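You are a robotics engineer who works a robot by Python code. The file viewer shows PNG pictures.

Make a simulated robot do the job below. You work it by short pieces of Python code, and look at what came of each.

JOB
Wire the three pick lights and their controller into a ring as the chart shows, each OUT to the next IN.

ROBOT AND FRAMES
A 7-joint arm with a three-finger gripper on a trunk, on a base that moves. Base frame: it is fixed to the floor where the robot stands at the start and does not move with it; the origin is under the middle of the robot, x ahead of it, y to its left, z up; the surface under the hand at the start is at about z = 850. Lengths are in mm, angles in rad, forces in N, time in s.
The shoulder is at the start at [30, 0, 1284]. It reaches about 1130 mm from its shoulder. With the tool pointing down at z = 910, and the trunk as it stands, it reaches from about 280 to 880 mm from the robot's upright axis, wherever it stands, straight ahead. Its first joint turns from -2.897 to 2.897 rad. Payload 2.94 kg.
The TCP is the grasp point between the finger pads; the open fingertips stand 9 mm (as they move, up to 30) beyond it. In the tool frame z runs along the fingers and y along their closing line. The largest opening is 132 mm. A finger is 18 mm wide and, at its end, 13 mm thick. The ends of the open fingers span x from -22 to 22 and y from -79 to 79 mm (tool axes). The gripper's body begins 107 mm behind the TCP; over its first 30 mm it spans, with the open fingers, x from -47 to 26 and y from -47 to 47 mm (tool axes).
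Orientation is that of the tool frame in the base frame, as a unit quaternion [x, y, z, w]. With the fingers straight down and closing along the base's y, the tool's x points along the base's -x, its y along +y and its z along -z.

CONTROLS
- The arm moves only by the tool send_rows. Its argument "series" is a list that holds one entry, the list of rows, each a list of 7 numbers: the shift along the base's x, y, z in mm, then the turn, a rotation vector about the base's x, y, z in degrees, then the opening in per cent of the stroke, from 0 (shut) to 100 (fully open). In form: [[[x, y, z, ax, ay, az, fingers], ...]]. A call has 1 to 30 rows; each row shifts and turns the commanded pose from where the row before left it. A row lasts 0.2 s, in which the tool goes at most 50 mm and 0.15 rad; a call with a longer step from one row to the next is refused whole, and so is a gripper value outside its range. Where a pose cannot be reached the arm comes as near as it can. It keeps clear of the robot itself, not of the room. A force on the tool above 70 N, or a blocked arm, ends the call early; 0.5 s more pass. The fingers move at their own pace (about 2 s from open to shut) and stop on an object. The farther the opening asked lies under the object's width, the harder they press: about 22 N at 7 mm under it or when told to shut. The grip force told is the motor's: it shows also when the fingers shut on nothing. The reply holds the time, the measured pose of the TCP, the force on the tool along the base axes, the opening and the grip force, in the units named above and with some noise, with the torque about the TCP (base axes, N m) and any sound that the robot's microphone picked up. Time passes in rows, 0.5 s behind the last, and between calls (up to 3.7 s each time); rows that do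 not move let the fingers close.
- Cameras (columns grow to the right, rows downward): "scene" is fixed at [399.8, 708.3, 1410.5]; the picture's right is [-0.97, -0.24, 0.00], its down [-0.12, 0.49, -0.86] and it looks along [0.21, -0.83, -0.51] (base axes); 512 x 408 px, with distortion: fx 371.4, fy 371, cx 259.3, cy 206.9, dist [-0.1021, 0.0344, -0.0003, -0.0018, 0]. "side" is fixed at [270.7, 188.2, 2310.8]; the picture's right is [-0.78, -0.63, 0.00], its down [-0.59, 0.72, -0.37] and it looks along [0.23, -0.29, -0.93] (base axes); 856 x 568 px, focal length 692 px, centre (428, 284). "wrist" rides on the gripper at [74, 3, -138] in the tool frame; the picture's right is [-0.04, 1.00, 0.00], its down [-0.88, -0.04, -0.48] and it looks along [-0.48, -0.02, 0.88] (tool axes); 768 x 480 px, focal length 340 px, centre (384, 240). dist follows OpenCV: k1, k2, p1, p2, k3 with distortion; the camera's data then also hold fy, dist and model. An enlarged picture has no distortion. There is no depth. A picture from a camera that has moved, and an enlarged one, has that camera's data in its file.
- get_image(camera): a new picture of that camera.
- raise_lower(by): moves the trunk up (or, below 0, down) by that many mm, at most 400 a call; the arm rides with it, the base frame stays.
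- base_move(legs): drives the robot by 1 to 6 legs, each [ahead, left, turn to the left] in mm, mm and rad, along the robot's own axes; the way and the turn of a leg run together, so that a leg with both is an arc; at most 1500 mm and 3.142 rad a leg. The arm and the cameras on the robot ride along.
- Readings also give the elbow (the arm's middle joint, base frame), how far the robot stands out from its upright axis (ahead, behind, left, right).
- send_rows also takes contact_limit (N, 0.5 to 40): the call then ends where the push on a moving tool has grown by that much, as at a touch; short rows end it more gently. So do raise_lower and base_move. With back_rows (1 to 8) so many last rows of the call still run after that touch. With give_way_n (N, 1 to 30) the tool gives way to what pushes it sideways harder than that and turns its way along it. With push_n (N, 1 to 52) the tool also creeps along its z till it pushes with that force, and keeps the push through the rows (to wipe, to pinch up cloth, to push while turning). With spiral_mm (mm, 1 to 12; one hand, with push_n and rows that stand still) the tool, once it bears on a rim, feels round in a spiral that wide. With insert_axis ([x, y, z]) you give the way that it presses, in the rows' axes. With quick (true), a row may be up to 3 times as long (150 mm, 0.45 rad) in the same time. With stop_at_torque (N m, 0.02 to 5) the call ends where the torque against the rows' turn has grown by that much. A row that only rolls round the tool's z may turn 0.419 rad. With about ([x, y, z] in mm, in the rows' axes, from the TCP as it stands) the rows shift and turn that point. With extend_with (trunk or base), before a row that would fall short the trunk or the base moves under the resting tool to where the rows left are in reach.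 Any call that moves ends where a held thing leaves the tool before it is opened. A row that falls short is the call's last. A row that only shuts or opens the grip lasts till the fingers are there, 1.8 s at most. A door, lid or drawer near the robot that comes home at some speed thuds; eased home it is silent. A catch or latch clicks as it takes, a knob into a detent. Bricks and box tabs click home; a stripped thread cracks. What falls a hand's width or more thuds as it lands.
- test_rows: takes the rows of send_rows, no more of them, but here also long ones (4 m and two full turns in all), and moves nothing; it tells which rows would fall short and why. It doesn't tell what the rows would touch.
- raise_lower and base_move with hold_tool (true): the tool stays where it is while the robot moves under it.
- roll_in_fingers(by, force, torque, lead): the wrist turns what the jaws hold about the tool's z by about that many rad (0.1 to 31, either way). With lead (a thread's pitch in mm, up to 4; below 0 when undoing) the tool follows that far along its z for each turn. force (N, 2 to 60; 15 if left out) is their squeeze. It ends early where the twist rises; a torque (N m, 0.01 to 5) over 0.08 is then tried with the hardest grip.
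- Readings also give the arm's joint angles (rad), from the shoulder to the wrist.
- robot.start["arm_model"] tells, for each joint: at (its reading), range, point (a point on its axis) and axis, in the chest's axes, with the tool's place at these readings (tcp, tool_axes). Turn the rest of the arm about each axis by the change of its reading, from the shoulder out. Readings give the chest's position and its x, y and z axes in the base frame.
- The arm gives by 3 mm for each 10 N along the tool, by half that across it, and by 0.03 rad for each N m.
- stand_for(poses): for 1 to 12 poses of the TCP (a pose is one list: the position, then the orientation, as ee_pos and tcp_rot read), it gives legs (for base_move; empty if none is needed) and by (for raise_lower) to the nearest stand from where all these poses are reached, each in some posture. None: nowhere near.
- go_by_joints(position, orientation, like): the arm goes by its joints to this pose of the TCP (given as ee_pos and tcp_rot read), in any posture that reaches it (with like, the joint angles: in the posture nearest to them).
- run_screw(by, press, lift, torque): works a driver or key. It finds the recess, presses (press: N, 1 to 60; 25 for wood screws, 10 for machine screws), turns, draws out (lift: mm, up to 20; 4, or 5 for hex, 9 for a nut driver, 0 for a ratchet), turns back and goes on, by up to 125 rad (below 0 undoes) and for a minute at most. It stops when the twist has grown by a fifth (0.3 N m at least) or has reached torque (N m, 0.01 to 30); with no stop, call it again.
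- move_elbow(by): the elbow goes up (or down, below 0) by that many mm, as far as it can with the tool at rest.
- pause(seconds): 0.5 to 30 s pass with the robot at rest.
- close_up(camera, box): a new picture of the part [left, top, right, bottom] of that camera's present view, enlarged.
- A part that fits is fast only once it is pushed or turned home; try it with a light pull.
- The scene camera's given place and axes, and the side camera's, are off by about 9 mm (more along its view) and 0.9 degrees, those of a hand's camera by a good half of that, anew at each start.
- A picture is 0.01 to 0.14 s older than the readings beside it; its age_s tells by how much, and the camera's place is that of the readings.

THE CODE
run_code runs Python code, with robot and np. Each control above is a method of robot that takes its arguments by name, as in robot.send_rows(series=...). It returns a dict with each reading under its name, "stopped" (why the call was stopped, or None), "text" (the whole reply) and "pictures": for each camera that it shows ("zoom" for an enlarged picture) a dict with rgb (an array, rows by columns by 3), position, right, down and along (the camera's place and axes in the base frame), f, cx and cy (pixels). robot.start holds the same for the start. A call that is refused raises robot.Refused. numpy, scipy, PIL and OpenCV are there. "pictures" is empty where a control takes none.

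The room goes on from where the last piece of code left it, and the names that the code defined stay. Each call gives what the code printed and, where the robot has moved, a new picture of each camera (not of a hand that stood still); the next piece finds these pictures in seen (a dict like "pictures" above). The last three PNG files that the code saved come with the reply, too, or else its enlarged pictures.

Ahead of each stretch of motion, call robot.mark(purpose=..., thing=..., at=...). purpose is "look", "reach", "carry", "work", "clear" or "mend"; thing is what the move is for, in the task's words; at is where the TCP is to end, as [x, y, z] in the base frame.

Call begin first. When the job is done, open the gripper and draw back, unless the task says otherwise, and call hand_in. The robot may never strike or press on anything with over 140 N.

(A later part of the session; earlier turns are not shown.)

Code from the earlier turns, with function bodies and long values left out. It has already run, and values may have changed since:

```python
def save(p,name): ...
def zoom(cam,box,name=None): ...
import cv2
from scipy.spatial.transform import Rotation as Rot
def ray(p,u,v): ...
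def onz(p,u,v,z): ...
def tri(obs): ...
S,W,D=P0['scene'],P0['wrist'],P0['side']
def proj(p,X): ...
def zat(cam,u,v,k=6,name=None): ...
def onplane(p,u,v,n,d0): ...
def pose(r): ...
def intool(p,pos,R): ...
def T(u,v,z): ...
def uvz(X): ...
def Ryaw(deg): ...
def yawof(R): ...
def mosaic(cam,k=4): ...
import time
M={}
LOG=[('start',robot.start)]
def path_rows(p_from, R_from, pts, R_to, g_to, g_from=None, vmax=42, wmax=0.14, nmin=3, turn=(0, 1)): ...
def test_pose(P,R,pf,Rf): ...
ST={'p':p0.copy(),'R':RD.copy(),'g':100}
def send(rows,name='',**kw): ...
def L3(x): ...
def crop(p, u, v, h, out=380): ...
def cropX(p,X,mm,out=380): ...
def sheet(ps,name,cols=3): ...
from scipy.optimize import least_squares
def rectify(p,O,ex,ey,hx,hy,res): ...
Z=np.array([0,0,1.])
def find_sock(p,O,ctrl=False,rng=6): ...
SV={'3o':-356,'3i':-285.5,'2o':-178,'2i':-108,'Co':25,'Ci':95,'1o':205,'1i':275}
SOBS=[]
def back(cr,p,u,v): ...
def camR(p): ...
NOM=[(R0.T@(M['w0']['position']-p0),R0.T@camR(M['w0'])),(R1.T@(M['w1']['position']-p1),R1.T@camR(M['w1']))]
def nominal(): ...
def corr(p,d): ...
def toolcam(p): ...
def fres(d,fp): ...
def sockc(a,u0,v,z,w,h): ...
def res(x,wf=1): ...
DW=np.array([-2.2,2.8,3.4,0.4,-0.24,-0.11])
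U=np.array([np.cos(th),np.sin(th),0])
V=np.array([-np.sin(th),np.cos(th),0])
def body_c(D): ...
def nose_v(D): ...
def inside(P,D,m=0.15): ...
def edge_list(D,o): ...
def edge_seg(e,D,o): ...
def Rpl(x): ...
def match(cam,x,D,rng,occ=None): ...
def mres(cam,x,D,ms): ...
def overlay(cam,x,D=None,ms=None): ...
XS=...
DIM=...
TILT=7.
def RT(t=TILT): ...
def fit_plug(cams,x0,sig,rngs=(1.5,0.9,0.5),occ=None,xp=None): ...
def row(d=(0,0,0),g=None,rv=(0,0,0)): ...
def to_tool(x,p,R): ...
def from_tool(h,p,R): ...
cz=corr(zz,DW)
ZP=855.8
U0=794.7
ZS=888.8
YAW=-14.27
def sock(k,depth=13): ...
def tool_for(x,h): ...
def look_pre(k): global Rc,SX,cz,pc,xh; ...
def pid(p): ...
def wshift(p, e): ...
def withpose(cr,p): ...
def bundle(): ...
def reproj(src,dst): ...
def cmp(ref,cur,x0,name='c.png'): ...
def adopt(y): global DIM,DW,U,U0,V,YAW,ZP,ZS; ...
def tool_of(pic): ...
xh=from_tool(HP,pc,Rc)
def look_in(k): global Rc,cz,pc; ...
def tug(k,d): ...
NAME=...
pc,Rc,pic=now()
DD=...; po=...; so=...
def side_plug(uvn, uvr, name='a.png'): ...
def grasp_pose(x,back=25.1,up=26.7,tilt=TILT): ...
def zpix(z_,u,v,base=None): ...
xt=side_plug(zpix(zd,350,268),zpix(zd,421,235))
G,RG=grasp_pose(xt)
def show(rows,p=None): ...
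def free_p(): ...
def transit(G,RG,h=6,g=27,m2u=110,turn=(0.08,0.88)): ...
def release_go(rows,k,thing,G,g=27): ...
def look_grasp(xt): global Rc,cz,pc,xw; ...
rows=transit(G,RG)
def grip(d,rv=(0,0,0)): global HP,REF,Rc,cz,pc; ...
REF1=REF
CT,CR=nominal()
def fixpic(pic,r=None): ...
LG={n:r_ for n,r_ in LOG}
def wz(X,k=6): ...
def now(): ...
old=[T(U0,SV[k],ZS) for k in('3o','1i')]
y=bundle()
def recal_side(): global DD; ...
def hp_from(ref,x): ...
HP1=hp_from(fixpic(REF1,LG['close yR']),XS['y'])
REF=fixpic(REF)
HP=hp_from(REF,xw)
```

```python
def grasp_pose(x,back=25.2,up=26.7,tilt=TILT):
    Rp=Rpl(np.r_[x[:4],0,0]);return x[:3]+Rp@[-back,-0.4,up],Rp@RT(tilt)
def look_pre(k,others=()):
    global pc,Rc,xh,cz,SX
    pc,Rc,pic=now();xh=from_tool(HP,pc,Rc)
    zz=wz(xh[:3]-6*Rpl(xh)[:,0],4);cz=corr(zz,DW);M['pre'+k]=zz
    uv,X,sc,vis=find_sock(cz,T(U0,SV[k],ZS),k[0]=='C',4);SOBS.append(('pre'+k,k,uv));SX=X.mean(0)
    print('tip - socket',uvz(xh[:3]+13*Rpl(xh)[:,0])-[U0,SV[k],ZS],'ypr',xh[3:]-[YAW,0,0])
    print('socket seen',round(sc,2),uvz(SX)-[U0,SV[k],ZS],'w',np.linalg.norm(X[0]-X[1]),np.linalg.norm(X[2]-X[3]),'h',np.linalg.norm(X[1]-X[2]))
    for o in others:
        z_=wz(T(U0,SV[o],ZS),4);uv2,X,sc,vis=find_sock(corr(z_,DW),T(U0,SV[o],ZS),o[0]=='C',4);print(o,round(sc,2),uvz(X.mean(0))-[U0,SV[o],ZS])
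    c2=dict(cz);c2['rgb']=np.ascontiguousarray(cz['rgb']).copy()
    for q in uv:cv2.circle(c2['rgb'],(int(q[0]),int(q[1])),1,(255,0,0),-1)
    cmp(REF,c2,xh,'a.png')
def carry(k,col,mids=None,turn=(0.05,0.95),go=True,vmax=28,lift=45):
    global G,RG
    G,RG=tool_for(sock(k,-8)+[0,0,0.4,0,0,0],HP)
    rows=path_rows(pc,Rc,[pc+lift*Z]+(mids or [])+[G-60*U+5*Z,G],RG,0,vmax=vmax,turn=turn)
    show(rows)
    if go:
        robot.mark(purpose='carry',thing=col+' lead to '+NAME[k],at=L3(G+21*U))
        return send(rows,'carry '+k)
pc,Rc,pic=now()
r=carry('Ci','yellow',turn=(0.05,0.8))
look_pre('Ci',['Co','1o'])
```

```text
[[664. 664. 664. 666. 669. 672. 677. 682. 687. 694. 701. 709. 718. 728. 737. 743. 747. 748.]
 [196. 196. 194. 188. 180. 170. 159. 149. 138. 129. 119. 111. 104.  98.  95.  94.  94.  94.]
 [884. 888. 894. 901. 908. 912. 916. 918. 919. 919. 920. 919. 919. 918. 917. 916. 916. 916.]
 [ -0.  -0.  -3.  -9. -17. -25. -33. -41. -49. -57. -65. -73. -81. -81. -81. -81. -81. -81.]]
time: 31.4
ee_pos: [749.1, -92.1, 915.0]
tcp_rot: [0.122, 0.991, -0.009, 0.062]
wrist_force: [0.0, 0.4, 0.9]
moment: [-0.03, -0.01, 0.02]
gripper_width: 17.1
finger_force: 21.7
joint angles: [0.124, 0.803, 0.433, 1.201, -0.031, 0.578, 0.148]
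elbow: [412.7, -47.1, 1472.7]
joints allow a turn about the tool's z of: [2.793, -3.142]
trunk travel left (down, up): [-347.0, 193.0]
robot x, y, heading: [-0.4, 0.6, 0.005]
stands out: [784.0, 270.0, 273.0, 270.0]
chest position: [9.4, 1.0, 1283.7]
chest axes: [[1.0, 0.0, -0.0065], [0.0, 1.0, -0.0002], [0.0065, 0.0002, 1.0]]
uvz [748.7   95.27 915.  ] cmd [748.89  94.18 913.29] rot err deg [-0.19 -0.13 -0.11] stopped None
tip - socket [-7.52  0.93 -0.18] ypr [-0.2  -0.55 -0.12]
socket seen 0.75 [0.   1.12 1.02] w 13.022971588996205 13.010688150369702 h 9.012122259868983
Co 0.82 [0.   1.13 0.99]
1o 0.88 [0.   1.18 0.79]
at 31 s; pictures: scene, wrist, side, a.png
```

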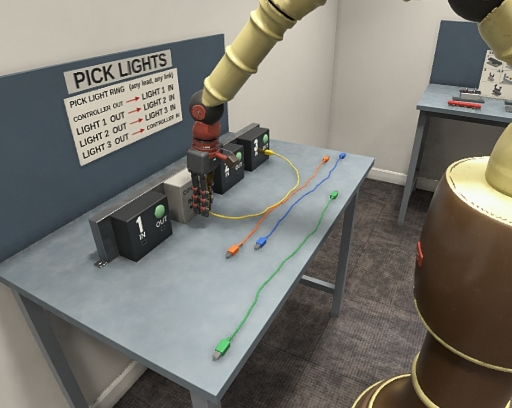

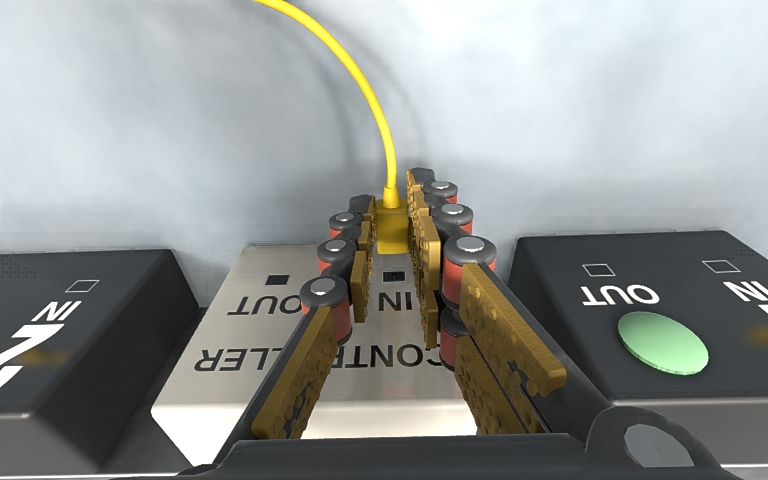

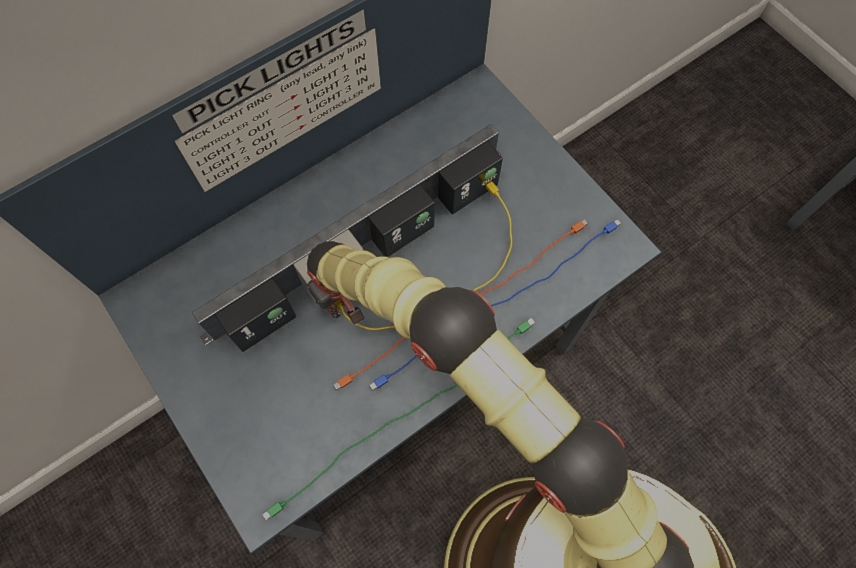

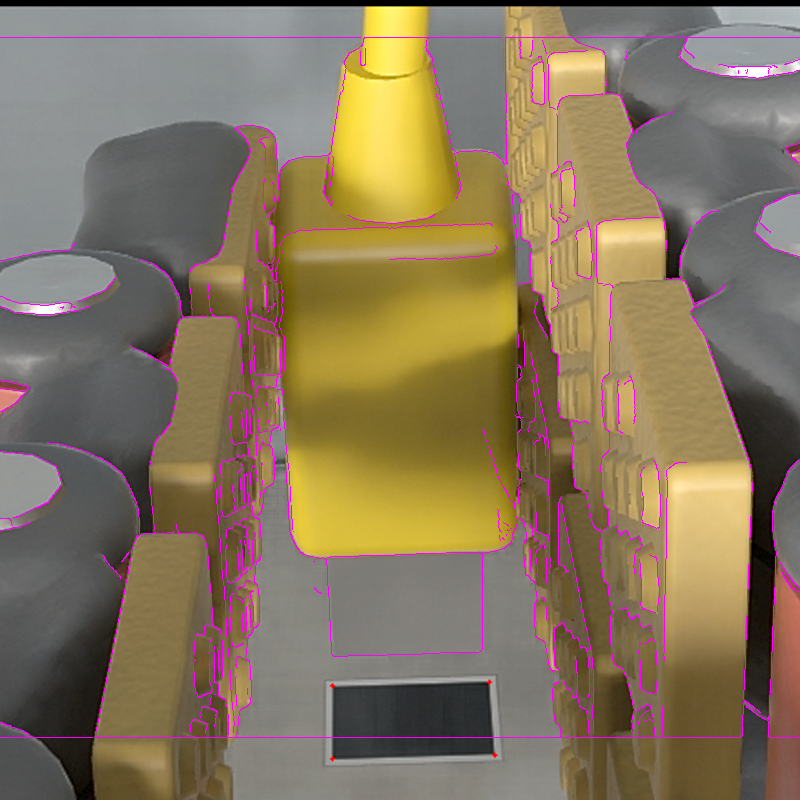

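```python
def insert(k,gap,dv,dz,extra=6.0,rv=(0,0,0)):
    robot.mark(purpose='work',thing='push the plug home in '+NAME[k],at=L3(pc+(gap+13)*U+dv*V+dz*Z))
    c_=dv*V+dz*Z;a=gap-3;rest=3+13+extra;rv=np.array(rv,float)
    w=np.array([2.5,2.5,2.5,2.5,2.5,2.5,2,2,1.5,1.5]);w=w/w.sum()*rest
    r=send([row(a*0.45*U+c_*0.6,rv=rv*0.6),row(a*0.55*U+c_*0.4,rv=rv*0.4)]+[row(d*U) for d in w],'insert '+k,contact_limit=26)
    print('force uvz',uvz(r['wrist_force']));return r
def look_in(k):
    global pc,Rc,cz
    pc,Rc,pic=now();x0=from_tool(HP,pc,Rc)
    print('plug by hand',uvz(x0[:3])-[U0,SV[k],ZS],x0[3:])
    cz=corr(wz(x0[:3]-8*Rpl(x0)[:,0],4),DW);cmp(REF,cz,x0,'a.png')
r=insert('Ci',7.5,0.2,0.9)
look_in('Ci')
```

```text
time: 34.0
ee_pos: [770.3, -97.8, 915.6]
tcp_rot: [0.124, 0.991, -0.009, 0.055]
wrist_force: [-10.9, 2.6, 2.9]
moment: [0.02, 0.12, -0.05]
gripper_width: 17.1
finger_force: 21.2
joint angles: [0.126, 0.869, 0.391, 1.119, -0.028, 0.646, 0.143]
elbow: [424.0, -50.3, 1457.1]
joints allow a turn about the tool's z of: [2.793, -3.142]
trunk travel left (down, up): [-347.0, 193.0]
robot x, y, heading: [-0.5, 0.6, 0.005]
stands out: [806.0, 270.0, 273.0, 270.0]
chest position: [5.8, 0.8, 1283.0]
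chest axes: [[1.0, 0.0, -0.0045], [0.0, 1.0, -0.0005], [0.0045, 0.0005, 1.0]]
heard: snap
uvz [770.65  94.96 915.6 ] cmd [775.39  94.38 914.19] rot err deg [-0.08  0.66 -0.34] stopped None
force uvz [-11.2   -0.17   2.9 ]
plug by hand [ 1.09  0.59 -0.02] [-14.61   0.15  -0.16]
at 34 s; pictures: scene, wrist, side, a.png
```

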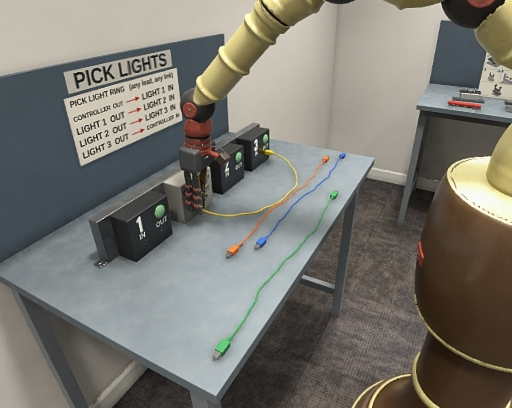

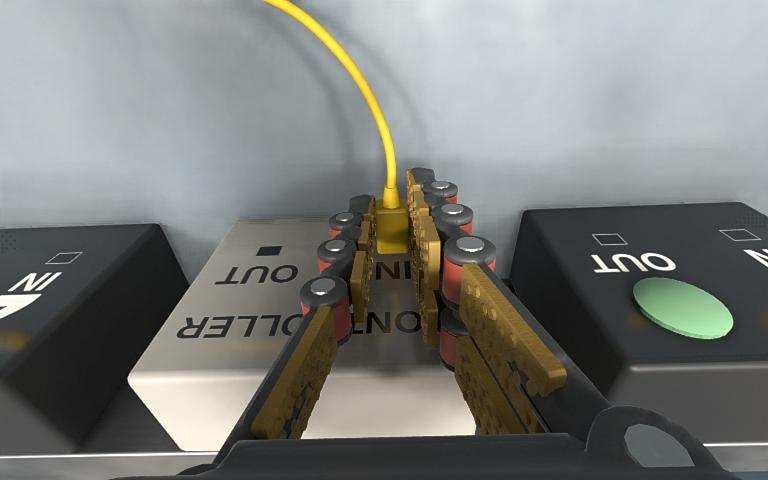

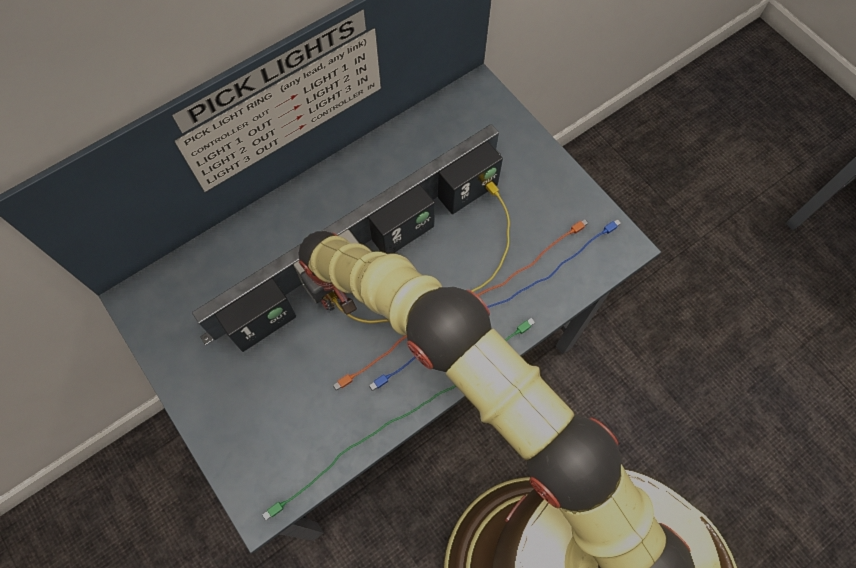

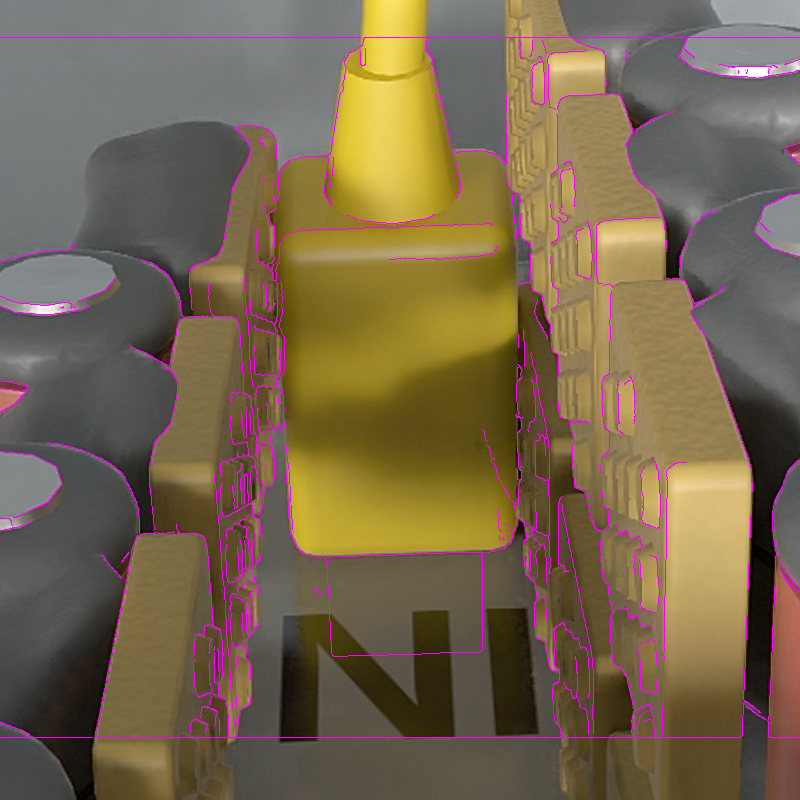

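```python
r=tug('Ci',7.4)
pc,Rc,pic=now();print('plug by hand',uvz(from_tool(HP,pc,Rc)[:3])-[U0,SV['Ci'],ZS])
def topview(p,z=851,res=1.0):
    im,xs,ys=rectify(p,T(620,-50,z),-V,-U,560,210,res);im=np.ascontiguousarray(im)
    for v in range(-600,501,100):
        x_=int((-(v+50)+560)/res);cv2.line(im,(x_,0),(x_,8),(255,255,255));cv2.putText(im,str(v),(x_-15,22),0,0.4,(255,255,255))
    for u in range(450,801,50):
        y_=int((620-u+210)/res);cv2.line(im,(0,y_),(8,y_),(255,255,255));cv2.putText(im,str(u),(10,y_+4),0,0.4,(255,255,255))
    return im
def tv(X):
    q=uvz(X);return np.stack([510-q[...,1],830-q[...,0]],-1)
def side_top(): return topview(corr(zat('side',430,340,1.5),DD))
# calibrate the scene camera on sockets and plugs
zsb=zoom('scene',[100,110,370,326])
rough=[(XS['g'][:3]-14*Rpl(XS['g'])[:,0],(334,195)),(XS['o'][:3]-14*Rpl(XS['o'])[:,0],(325,160)),(XS['y'][:3]-14*Rpl(XS['y'])[:,0],(280,179)),(T(U0,SV['Ci'],ZS),(191.5,207)),(T(U0,SV['Co'],ZS),(206.5,196))]+[(onz(corr(D,DD),*a,ZP),b) for a,b in[((231,420),(146,301)),((345,381),(234,249)),((380,382),(261,242)),((274,510),(222,347))]]
s=least_squares(lambda d:np.r_[np.concatenate([proj(corr(S,d),X)-uv for X,uv in rough])/0.7,d[:3]/9,d[3:]/0.9],np.zeros(6));DS=s.x;print(DS,s.fun.std())
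sheet([side_top(),topview(corr(zsb,DS))],'a.png',1)
zat('scene',262,190,3.5,'b.png');
```

```text
time: 35.1
ee_pos: [770.0, -97.8, 915.1]
tcp_rot: [0.123, 0.99, -0.009, 0.062]
wrist_force: [2.7, -1.8, -1.2]
mean force: [2.92, 0.0, -0.82]
moment: [-0.02, -0.02, -0.02]
gripper_width: 17.1
finger_force: 22.0
joint angles: [0.126, 0.846, 0.405, 1.143, -0.03, 0.616, 0.145]
elbow: [418.7, -49.9, 1459.1]
joints allow a turn about the tool's z of: [2.793, -3.142]
trunk travel left (down, up): [-347.0, 193.0]
robot x, y, heading: [-0.2, 0.6, 0.005]
stands out: [804.0, 270.0, 273.0, 270.0]
chest position: [9.4, 0.9, 1282.6]
chest axes: [[1.0, 0.0, -0.0073], [0.0, 1.0, 0.0], [0.0073, 0.0, 1.0]]
uvz [770.36  94.89 915.1 ] cmd [767.99  94.38 914.19] rot err deg [-0.19 -0.14 -0.23] stopped None
force uvz [ 2.83  0.72 -0.82] [ 3.06 -1.08 -1.2 ]
plug by hand [ 1.16  0.6  -0.17]
[  2.46   2.65 -11.58   0.02   0.1    0.55] 0.6630425103418777
at 35 s; pictures: scene, wrist, side, a.png, b.png
```

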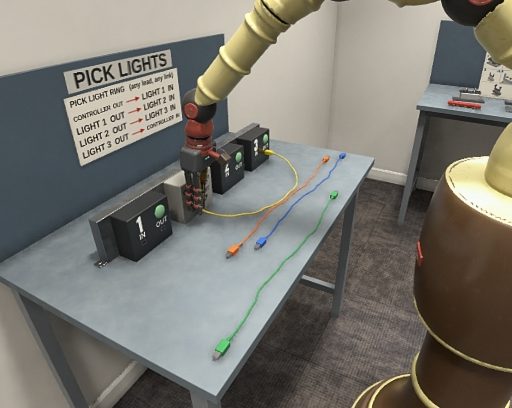

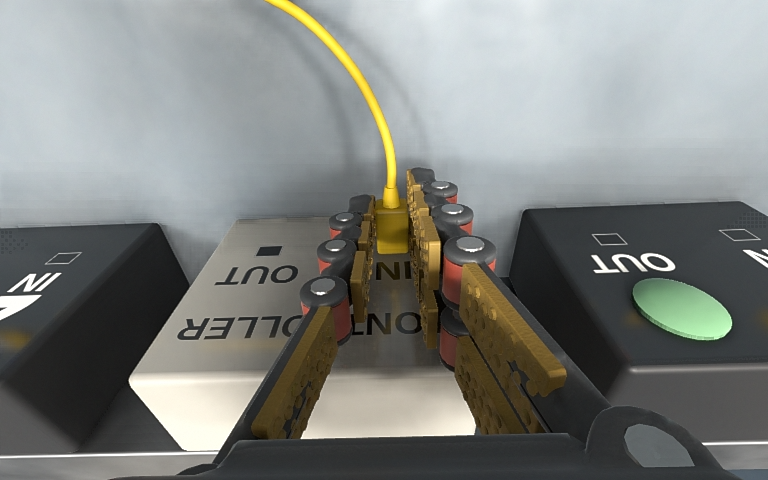

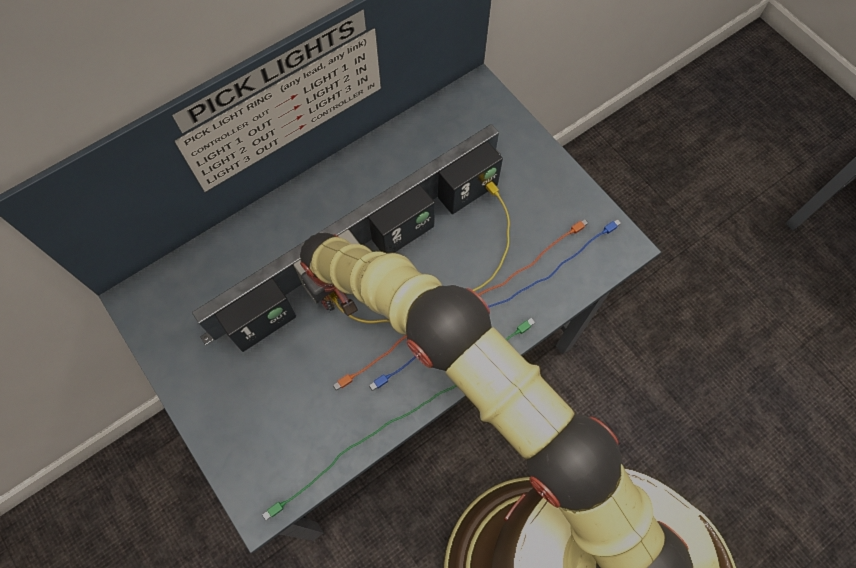

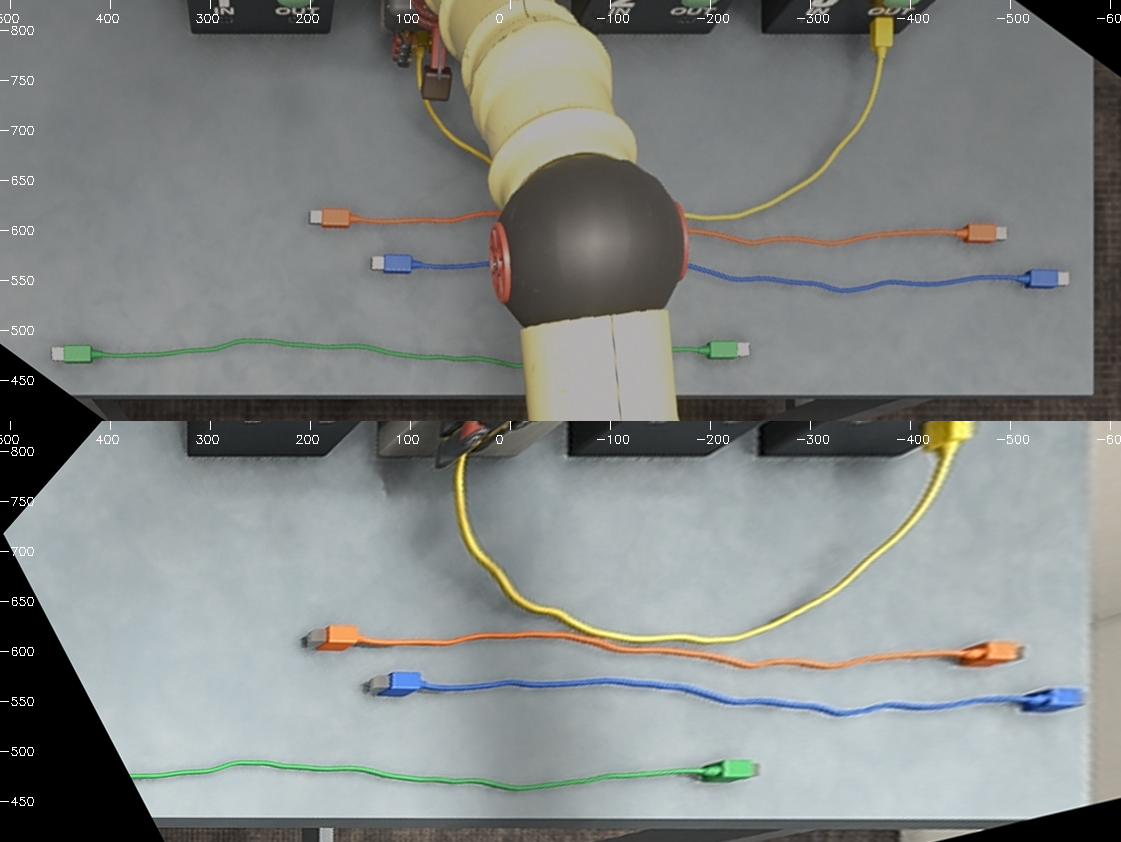

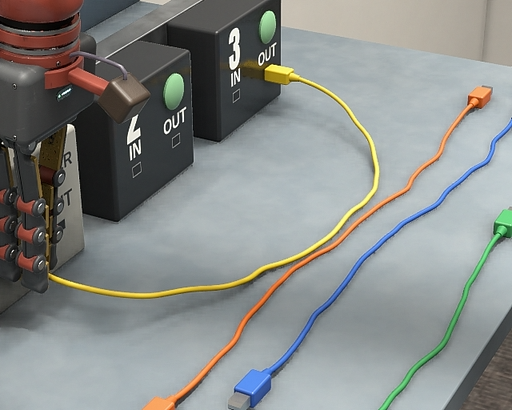

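```python
NS=30;DS_=20.
def sim_step(X,Nf,fix,B,mu,wp=200.):
    # quasi-static rod in table coords (z above table); nodes 0,1 and -2,-1 are the plugs
    n=len(X);X0=X.copy();X=X.copy()
    for i,p_ in fix.items():X[i]=p_
    D2=np.diff(np.eye(n),2,axis=0);K=np.kron(D2.T@D2*B/DS_**3,np.eye(3))
    w=np.full(n,DS_);w[[0,1,-2,-1]]+=wp/2
    free=np.ones((n,3),bool)
    for i in fix:free[i]=False
    fr=free.ravel();ks=3000.;kc=500.
    for it in range(25):
        H=K.copy();g=K@X.ravel();g[2::3]+=w
        e=np.diff(X,axis=0);l=np.linalg.norm(e,axis=1);t=e/l[:,None]
        for i in range(n-1):
            f=ks*(l[i]-DS_);P=np.outer(t[i],t[i]);A=ks*P+max(f,0)/l[i]*(np.eye(3)-P);a=slice(3*i,3*i+3);b=slice(3*i+3,3*i+6)
            g[a]-=f*t[i];g[b]+=f*t[i];H[a,a]+=A;H[b,b]+=A;H[a,b]-=A;H[b,a]-=A
        dg=np.zeros((n,3));gg=np.zeros((n,3));pen=X[:,2]<=0
        dg[:,2]=kc*pen;gg[:,2]=kc*pen*X[:,2]
        sl=(X-X0)[:,:2];cf=mu*Nf/np.sqrt((sl**2).sum(1)+0.02**2);dg[:,:2]=cf[:,None];gg[:,:2]=cf[:,None]*sl
        H+=np.diag(dg.ravel()+0.3);g+=gg.ravel()+0.0*(X-X0).ravel()
        dx=np.zeros(3*n);dx[fr]=-np.linalg.solve(H[np.ix_(fr,fr)],g[fr]);m=abs(dx).max();X+=dx.reshape(n,3)*min(1,4/(m+1e-9))
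        if m<0.01:break
    return X,0.5*Nf+0.5*np.minimum(kc*np.maximum(-X[:,2],0),400)
def ends(o,yaw): 
    a=np.array([np.cos(np.radians(yaw)),np.sin(np.radians(yaw)),0]);return o-18*a,o-38*a
def sim_carry(st,end,k,B=2.5e5,mu=0.5,mids=(),turn=(0.05,0.9),lift=45):
    X,Nf,fix=st['X'],st['N'],dict(st['fix']);i0,i1=(0,1) if end=='L' else (len(X)-1,len(X)-2)
    a=X[i0]-X[i1];y0=np.degrees(np.arctan2(a[1],a[0]));a/=np.linalg.norm(a);o=X[i0]-7*a
    E=np.array([U0-46,SV[k],36]);C=np.array([o,o+[0,0,lift],*mids,E-[60,0,-5],E]);P=[]
    for t in np.linspace(0,1,300):
        c=C.copy()
        while len(c)>1:c=(1-t)*c[:-1]+t*c[1:]
        P.append(c[0])
    P=np.array(P+[E+[21,0,0]]);L=np.r_[0,np.cumsum(np.linalg.norm(np.diff(P,axis=0),axis=1))]
    for s_ in np.r_[np.linspace(0,L[-1],int(L[-1]/4)),[L[-1]]*3]:
        p_=np.array([np.interp(s_,L,P[:,j]) for j in range(3)]);yw=y0*(1-np.clip((s_/L[-2]-turn[0])/(turn[1]-turn[0]),0,1))
        fix[i0],fix[i1]=ends(p_+25*np.array([np.cos(np.radians(yw)),np.sin(np.radians(yw)),0]),yw)
        X,Nf=sim_step(X,Nf,fix,B,mu)
    return {'X':X,'N':Nf,'fix':fix}
def lead(uL,vL,uR,vR):
    n=33;X=np.linspace([uL,vL-18,-0.04],[uR,vL-18-DS_*(n-1),-0.04],n);return {'X':X,'N':np.full(n,DS_),'fix':{}}
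LD={'y':lead(680,426,673,-244),'o':lead(612,190,597,-481),'b':lead(566,128,551,-544),'g':lead(476,447,480,-225)}
COL={'y':(230,200,0),'o':(255,120,30),'b':(60,100,255),'g':(30,180,60)}
def draw(sts,bg=None,title=''):
    im=np.full((421,1121,3),200,np.uint8) if bg is None else bg.copy()
    cv2.line(im,(0,35),(1120,35),(0,0,0));cv2.line(im,(0,395),(1120,395),(0,0,0));cv2.putText(im,title,(10,25),0,0.7,(0,0,0))
    for k,s_ in sts:
        q=np.c_[510-s_['X'][:,1],830-s_['X'][:,0]];cv2.polylines(im,[q.astype(np.int32)],False,COL[k],2,cv2.LINE_AA)
        for a,b in((q[0],q[1]),(q[-1],q[-2])):cv2.line(im,tuple((a+(a-b)*0.7).astype(int)),tuple((a-(a-b)*0.2).astype(int)),COL[k],13)
    return im
t=time.time();ims=[];bg=side_top()
for B,mu in((1.2e5,0.5),(3e5,0.5),(3e5,1.0)):
    a=sim_carry(LD['y'],'R','3o',B,mu);b=sim_carry(a,'L','Ci',B,mu);print(B,mu,a['X'][:2,:2].ravel(),b['X'][:,2].round(0))
    ims.append(draw([('b',a),('g',b)],bg))
sheet(ims,'a.png',1);print(time.time()-t)
```

```text
120000.0 0.5 [678.15 249.78 678.07 229.76] [36. 36. 29. 20. 11.  4. -0. -0. -0. -0. -0. -0. -0. -0. -0. -0. -0. -0. -0. -0. -0. -0. -0. -0. -0. -0.  0.  3.  9. 18. 28. 36. 36.]
300000.0 0.5 [677.41 245.05 677.07 225.03] [36. 36. 31. 25. 17. 10.  5.  1. -0. -0. -0. -0. -0. -0. -0. -0. -0. -0. -0. -0. -0. -0. -0. -0. -0.  0.  3.  8. 15. 23. 31. 36. 36.]
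300000.0 1.0 [678.01 253.42 677.89 233.38] [36. 36. 33. 29. 21. 12.  4. -0. -0. -0. -0. -0. -0. -0. -0. -0. -0. -0. -0. -0. -0. -0. -0. -0. -0.  1.  4.  8. 15. 23. 30. 36. 36.]
4.683396816253662
at 35 s; pictures: a.png
```

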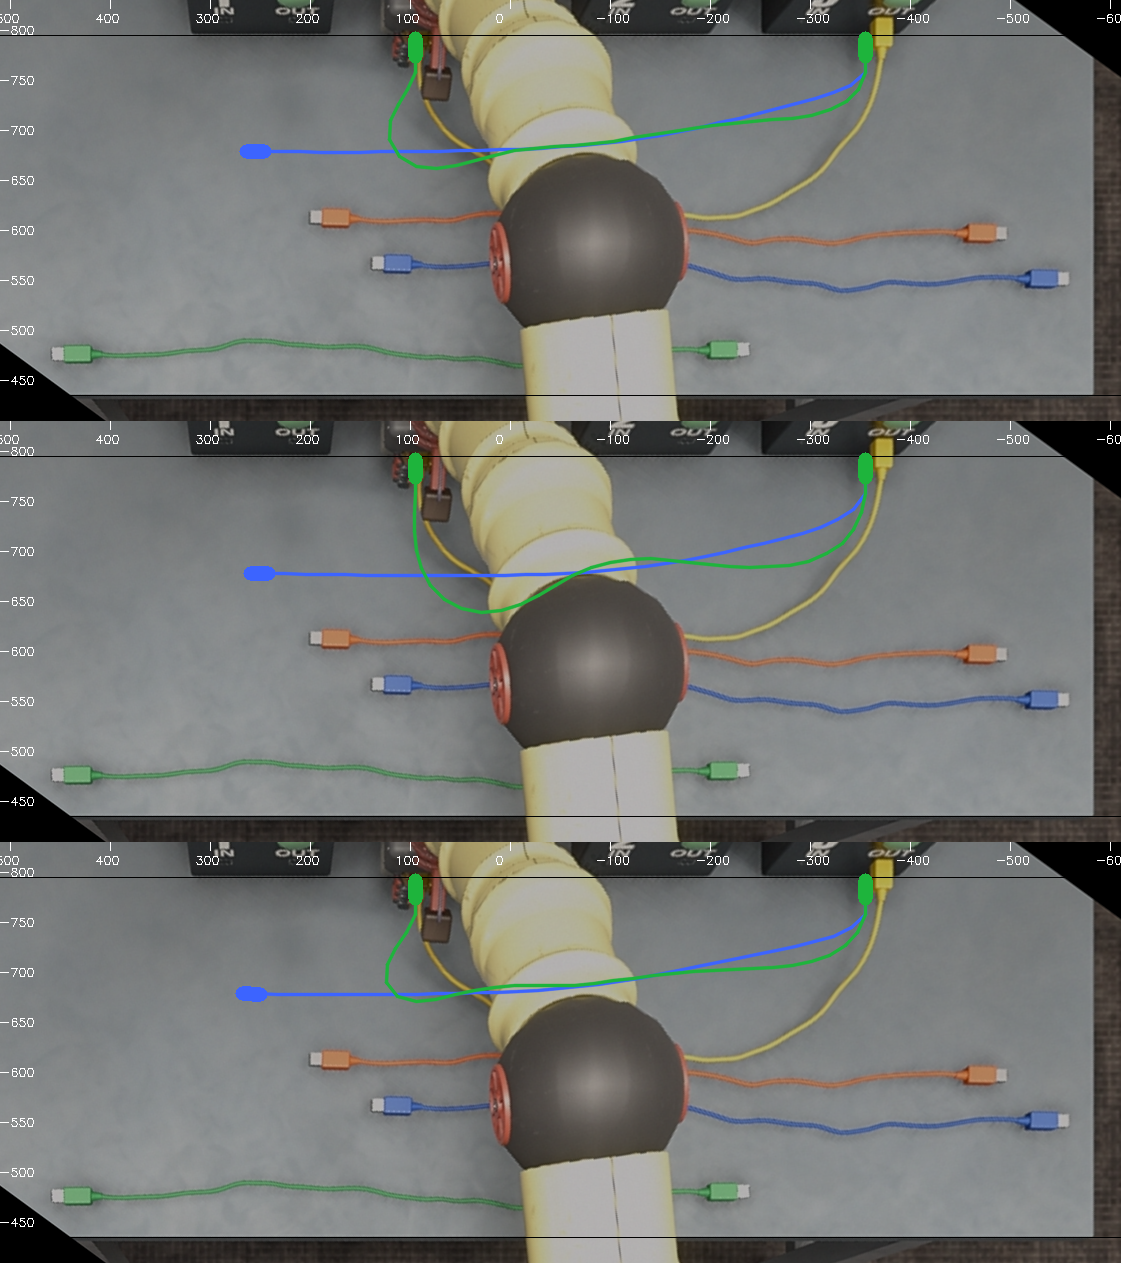

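```python
ims=[]
for B,mu in((1.2e6,0.4),(3e6,0.4),(8e6,0.4)):
    a=sim_carry(LD['y'],'R','3o',B,mu);b=sim_carry(a,'L','Ci',B,mu);print(B,mu,a['X'][:2,:2].ravel(),b['X'][:,2].round(0))
    ims.append(draw([('b',a),('g',b)],bg))
sheet(ims,'a.png',1)
```

```text
1200000.0 0.4 [673.01 225.24 671.29 205.29] [36. 36. 33. 29. 24. 19. 14.  9.  6.  3.  1.  0. -0. -0. -0. -0. -0. -0. -0. -0. -0.  0.  1.  3.  5.  9. 13. 18. 24. 29. 33. 36. 36.]
3000000.0 0.4 [661.23 205.63 657.83 185.91] [36. 36. 34. 31. 27. 23. 19. 15. 11.  8.  5.  3.  1.  0.  0. -0. -0. -0. -0.  0.  1.  3.  5.  7. 11. 14. 19. 23. 27. 31. 34. 36. 36.]
8000000.0 0.4 [611.23 179.05 607.69 159.35] [36. 36. 35. 33. 30. 26. 23. 19. 15. 12.  9.  6.  4.  2.  1.  0. -0.  0.  1.  2.  4.  6.  9. 12. 15. 19. 22. 26. 30. 33. 35. 36. 36.]
at 35 s; pictures: a.png
```

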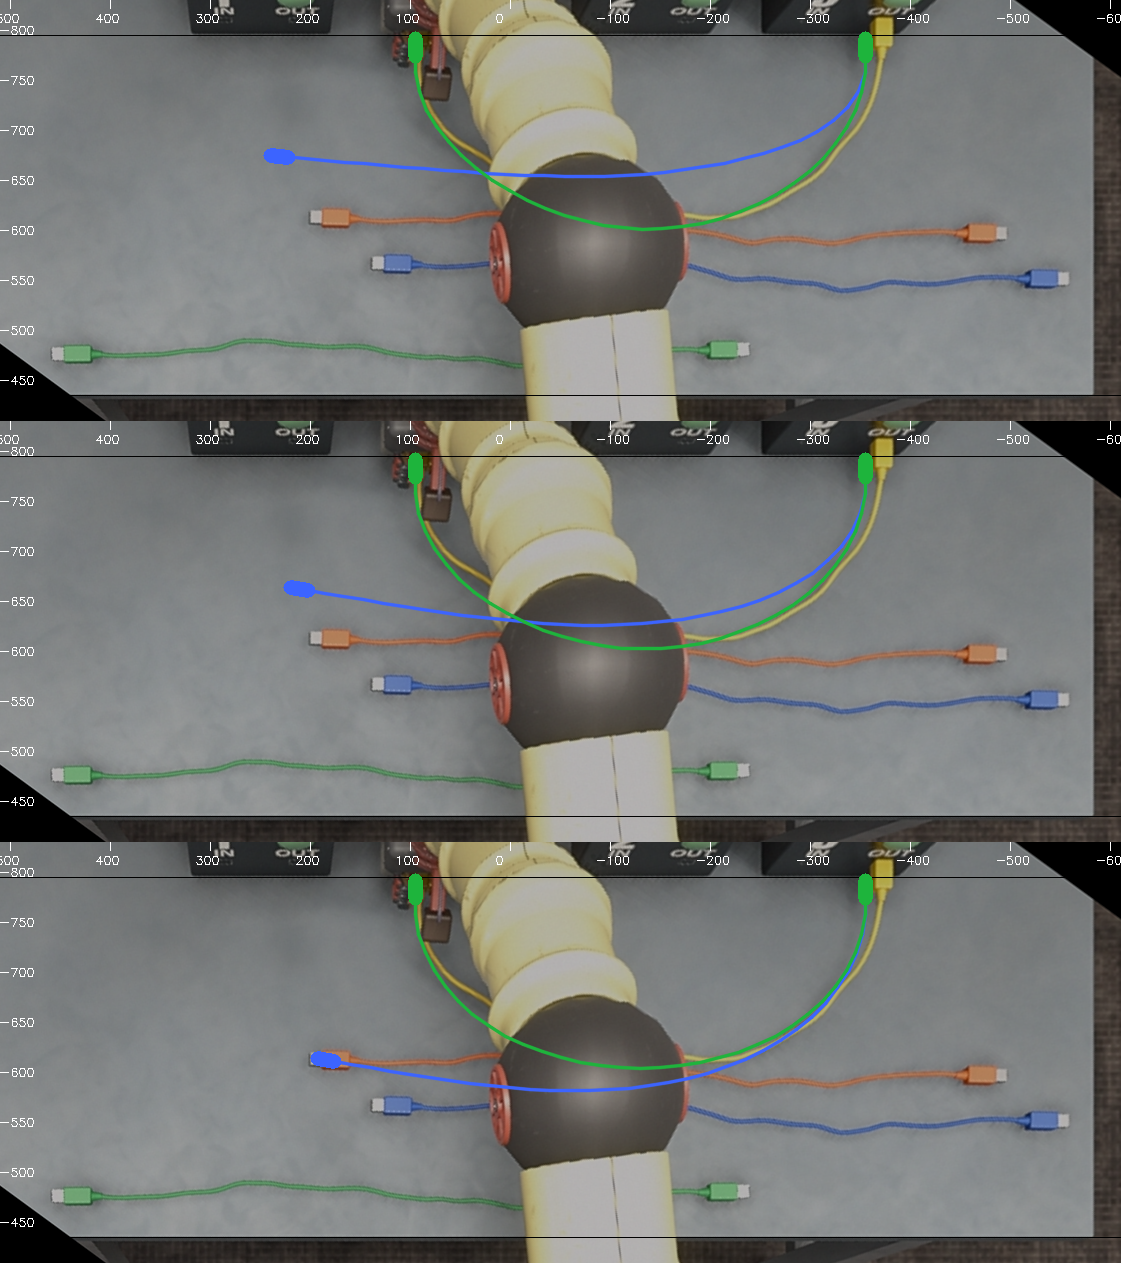

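```python
BB,MU=3e6,0.4
def opt(k,e1,s1,e2,s2,oth,**kw):
    a=sim_carry(LD[k],e1,s1,BB,MU,**kw);b=sim_carry(a,e2,s2,BB,MU)
    return cv2.resize(draw([('y',YF)]+[(o,LD[o]) for o in oth]+[(k,a),(k,b)],title=f'{k} {e1}>{s1} {e2}>{s2}'),None,fx=0.65,fy=0.65,interpolation=cv2.INTER_AREA)
YF=sim_carry(sim_carry(LD['y'],'R','3o',BB,MU),'L','Ci',BB,MU)
sheet([opt('o','L','1o','R','2i','bg'),opt('o','R','2i','L','1o','bg'),opt('o','R','3i','L','2o','bg'),opt('o','L','1i','R','Co','bg'),
opt('b','R','3i','L','2o','og'),opt('b','L','2o','R','3i','og'),opt('b','L','1o','R','2i','g'),opt('b','L','1i','R','Co','g'),
opt('g','L','1i','R','Co','ob'),opt('g','R','Co','L','1i','ob'),opt('g','R','3i','L','2o',''),opt('g','R','2i','L','1o','ob')],'a.png',2)
```

```text
at 35 s; pictures: a.png
```

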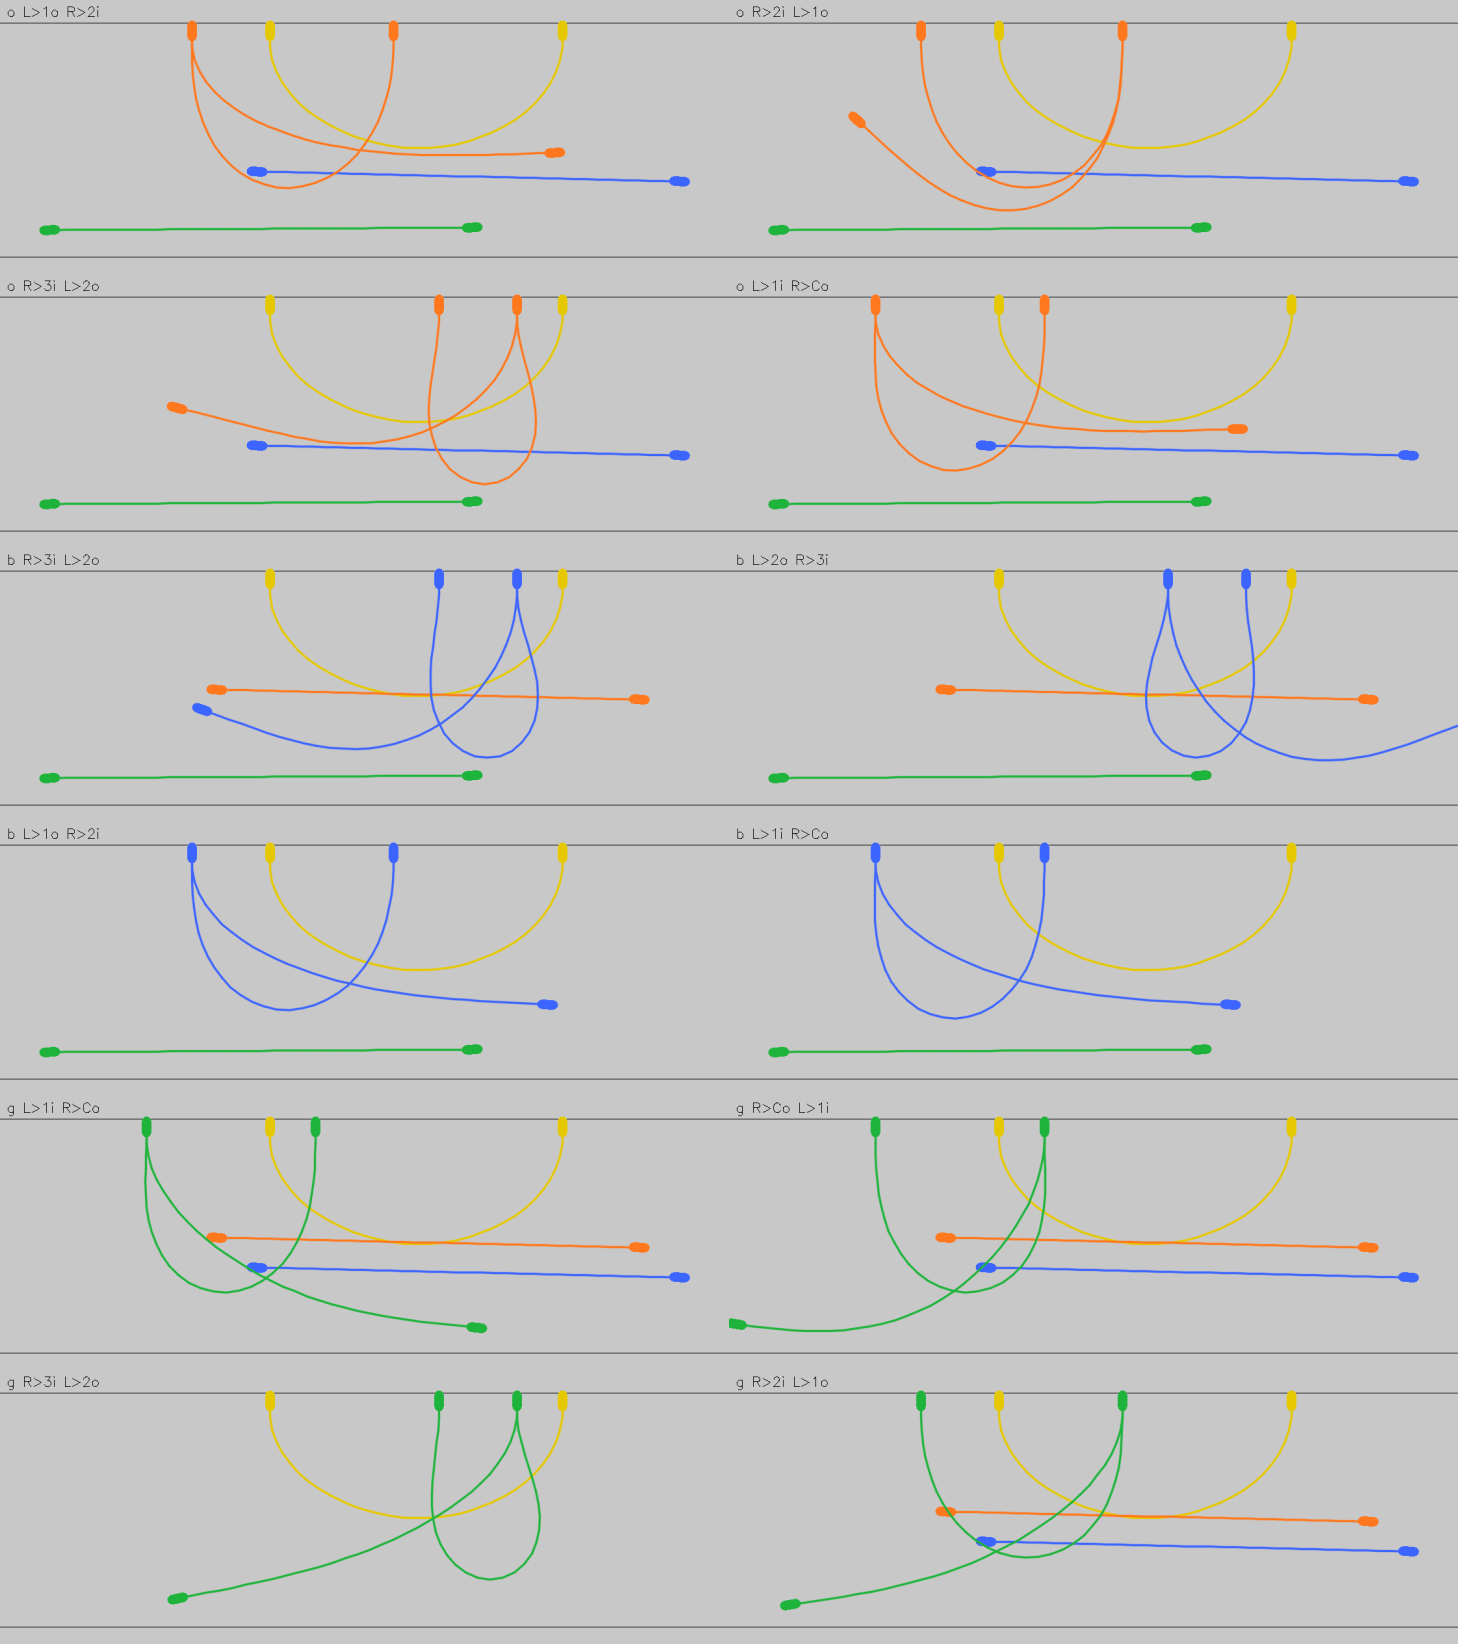

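```python
def side_plug_uv(u,v,yaw,name='a.png'):
    a=T(u,v,ZP+5);b=a-27.8*(np.cos(np.radians(yaw))*U+np.sin(np.radians(yaw))*V);Dc=corr(D,DD)
    return side_plug(proj(Dc,a),proj(Dc,b),name)
xt=side_plug_uv(612,189,90)
xbL=side_plug_uv(566,127,90,'b.png')
G,RG=grasp_pose(xt)
p=free_p();E=G+6*Z
rows=path_rows(p,ST['R'],[p-20*U+70*Z,E+100*Z,E+70*Z,E],RG,27,vmax=40,turn=(0.08,0.88));show(rows,p)
```

```text
plug [611.24 188.98 855.28] 88.63952539535609 0.05648261871642672 181
plug [565.55 127.38 855.28] 88.68642753041196 0.08320858634917423 183
[[766. 764. 760. 752. 740. 726. 711. 695. 679. 663. 648. 633. 622. 615. 612. 611. 611. 611. 611.]
 [ 94.  95.  96.  98. 103. 109. 116. 123. 130. 138. 145. 153. 158. 162. 163. 164. 164. 164. 164.]
 [918. 923. 931. 941. 951. 959. 965. 969. 971. 970. 968. 961. 949. 934. 918. 905. 895. 890. 888.]
 [  0.   0.   0.   4.  12.  19.  27.  35.  42.  50.  58.  66.  73.  81.  88.  88.  88.  88.  88.]]
at 35 s; pictures: a.png, b.png
```

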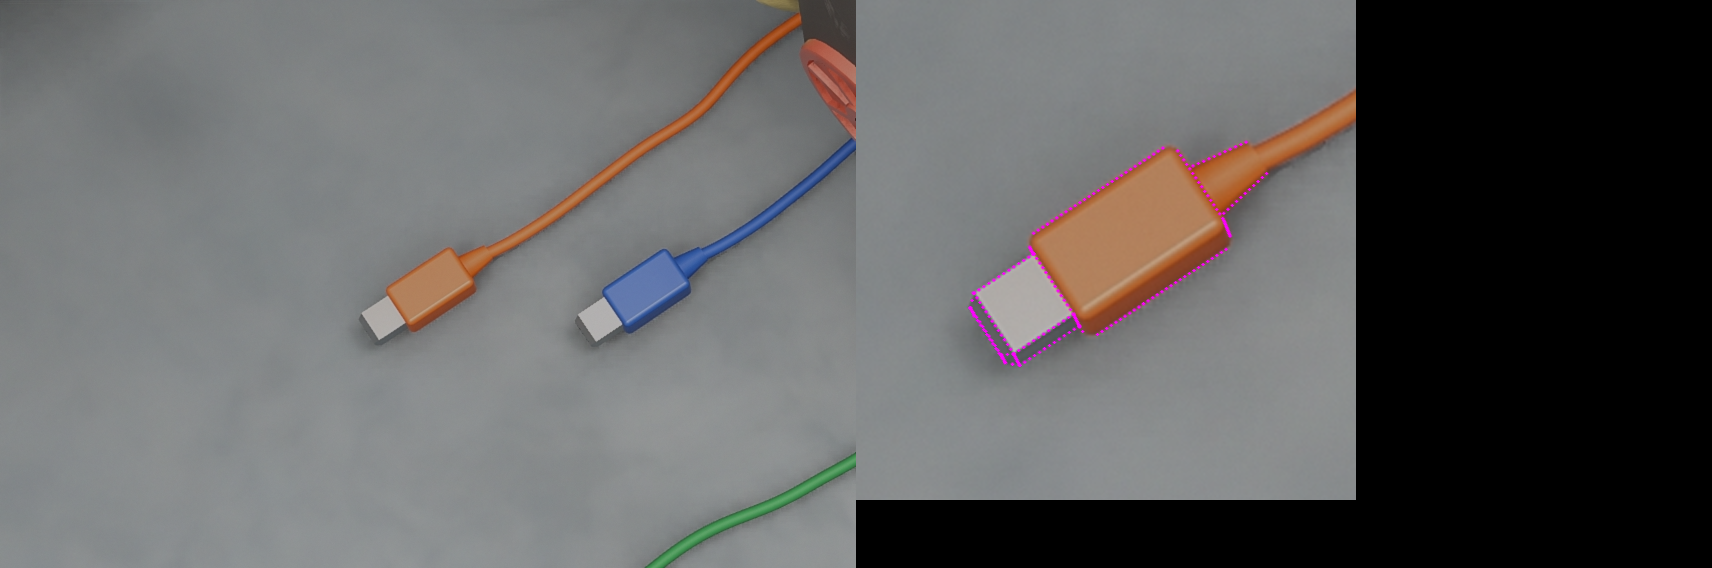

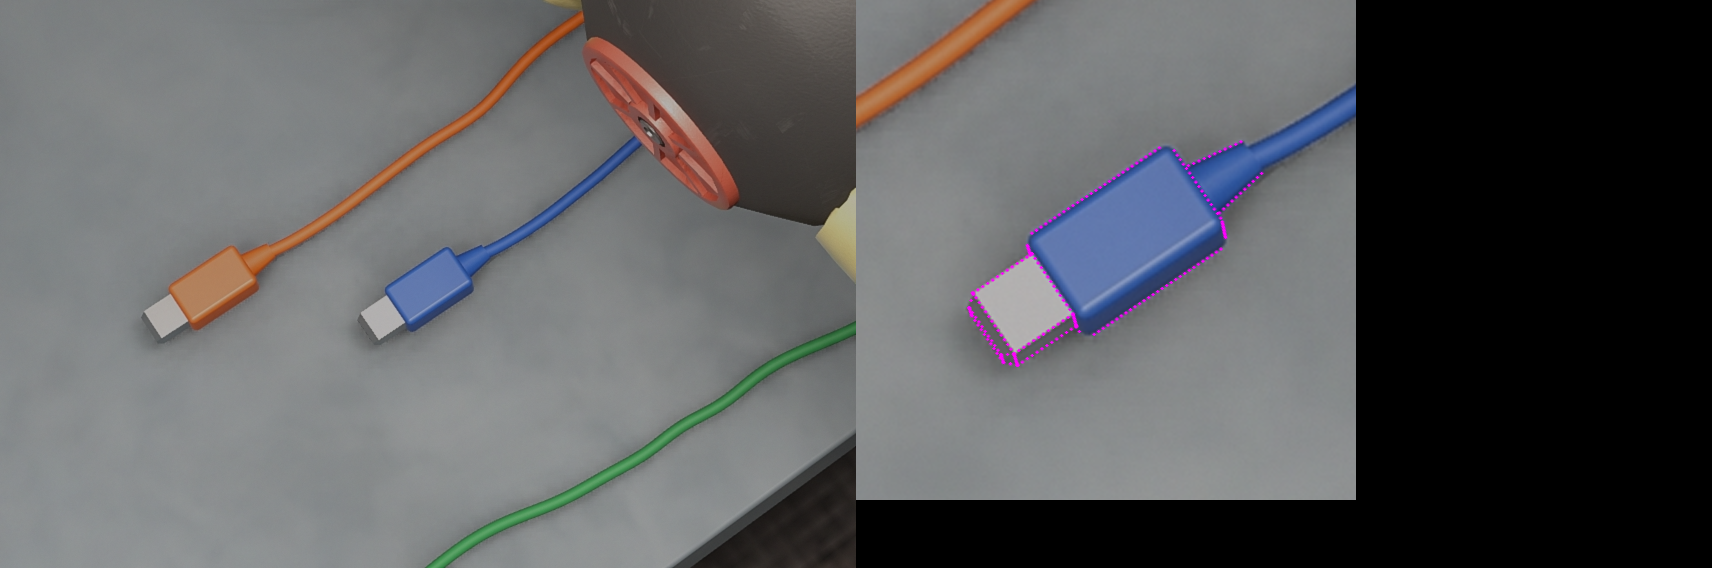

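```python
r=release_go(rows,'Ci','orange lead, first plug',G)
look_grasp(xt)
```

```text
open 35.3 [0.0, 0.2, -0.5] None
time: 40.9
ee_pos: [632.7, 10.1, 886.8]
tcp_rot: [-0.603, 0.795, 0.037, 0.048]
wrist_force: [0.6, 0.0, 0.8]
moment: [0.0, 0.0, 0.0]
gripper_width: 35.3
finger_force: 0.0
joint angles: [0.038, 0.616, 0.616, 1.408, 0.257, 0.482, -1.562]
elbow: [381.9, -14.6, 1501.2]
joints allow a turn about the tool's z of: [4.538, -1.396]
trunk travel left (down, up): [-347.0, 193.0]
robot x, y, heading: [-0.4, 0.6, 0.005]
stands out: [685.0, 270.0, 274.0, 270.0]
chest position: [6.3, 0.4, 1283.5]
chest axes: [[1.0, 0.0, -0.0057], [0.0, 1.0, -0.0007], [0.0057, 0.0007, 1.0]]
uvz [610.72 165.64 886.8 ] cmd [612.04 163.78 886.28] rot err deg [-0.03  0.07 -0.02] stopped None
wrist [-0.49 -0.25 -0.  ] 0.04497079006364402 0.05864586067831162 157
free z [-0.47  0.53 -1.16] 0.04535697689284137
to go (plug axes) [-2.12  0.1  -4.83] by readings [-1.86 -0.37 -4.82] [ 0.07 -0.1   0.13]
at 41 s; pictures: scene, wrist, side, a.png
```

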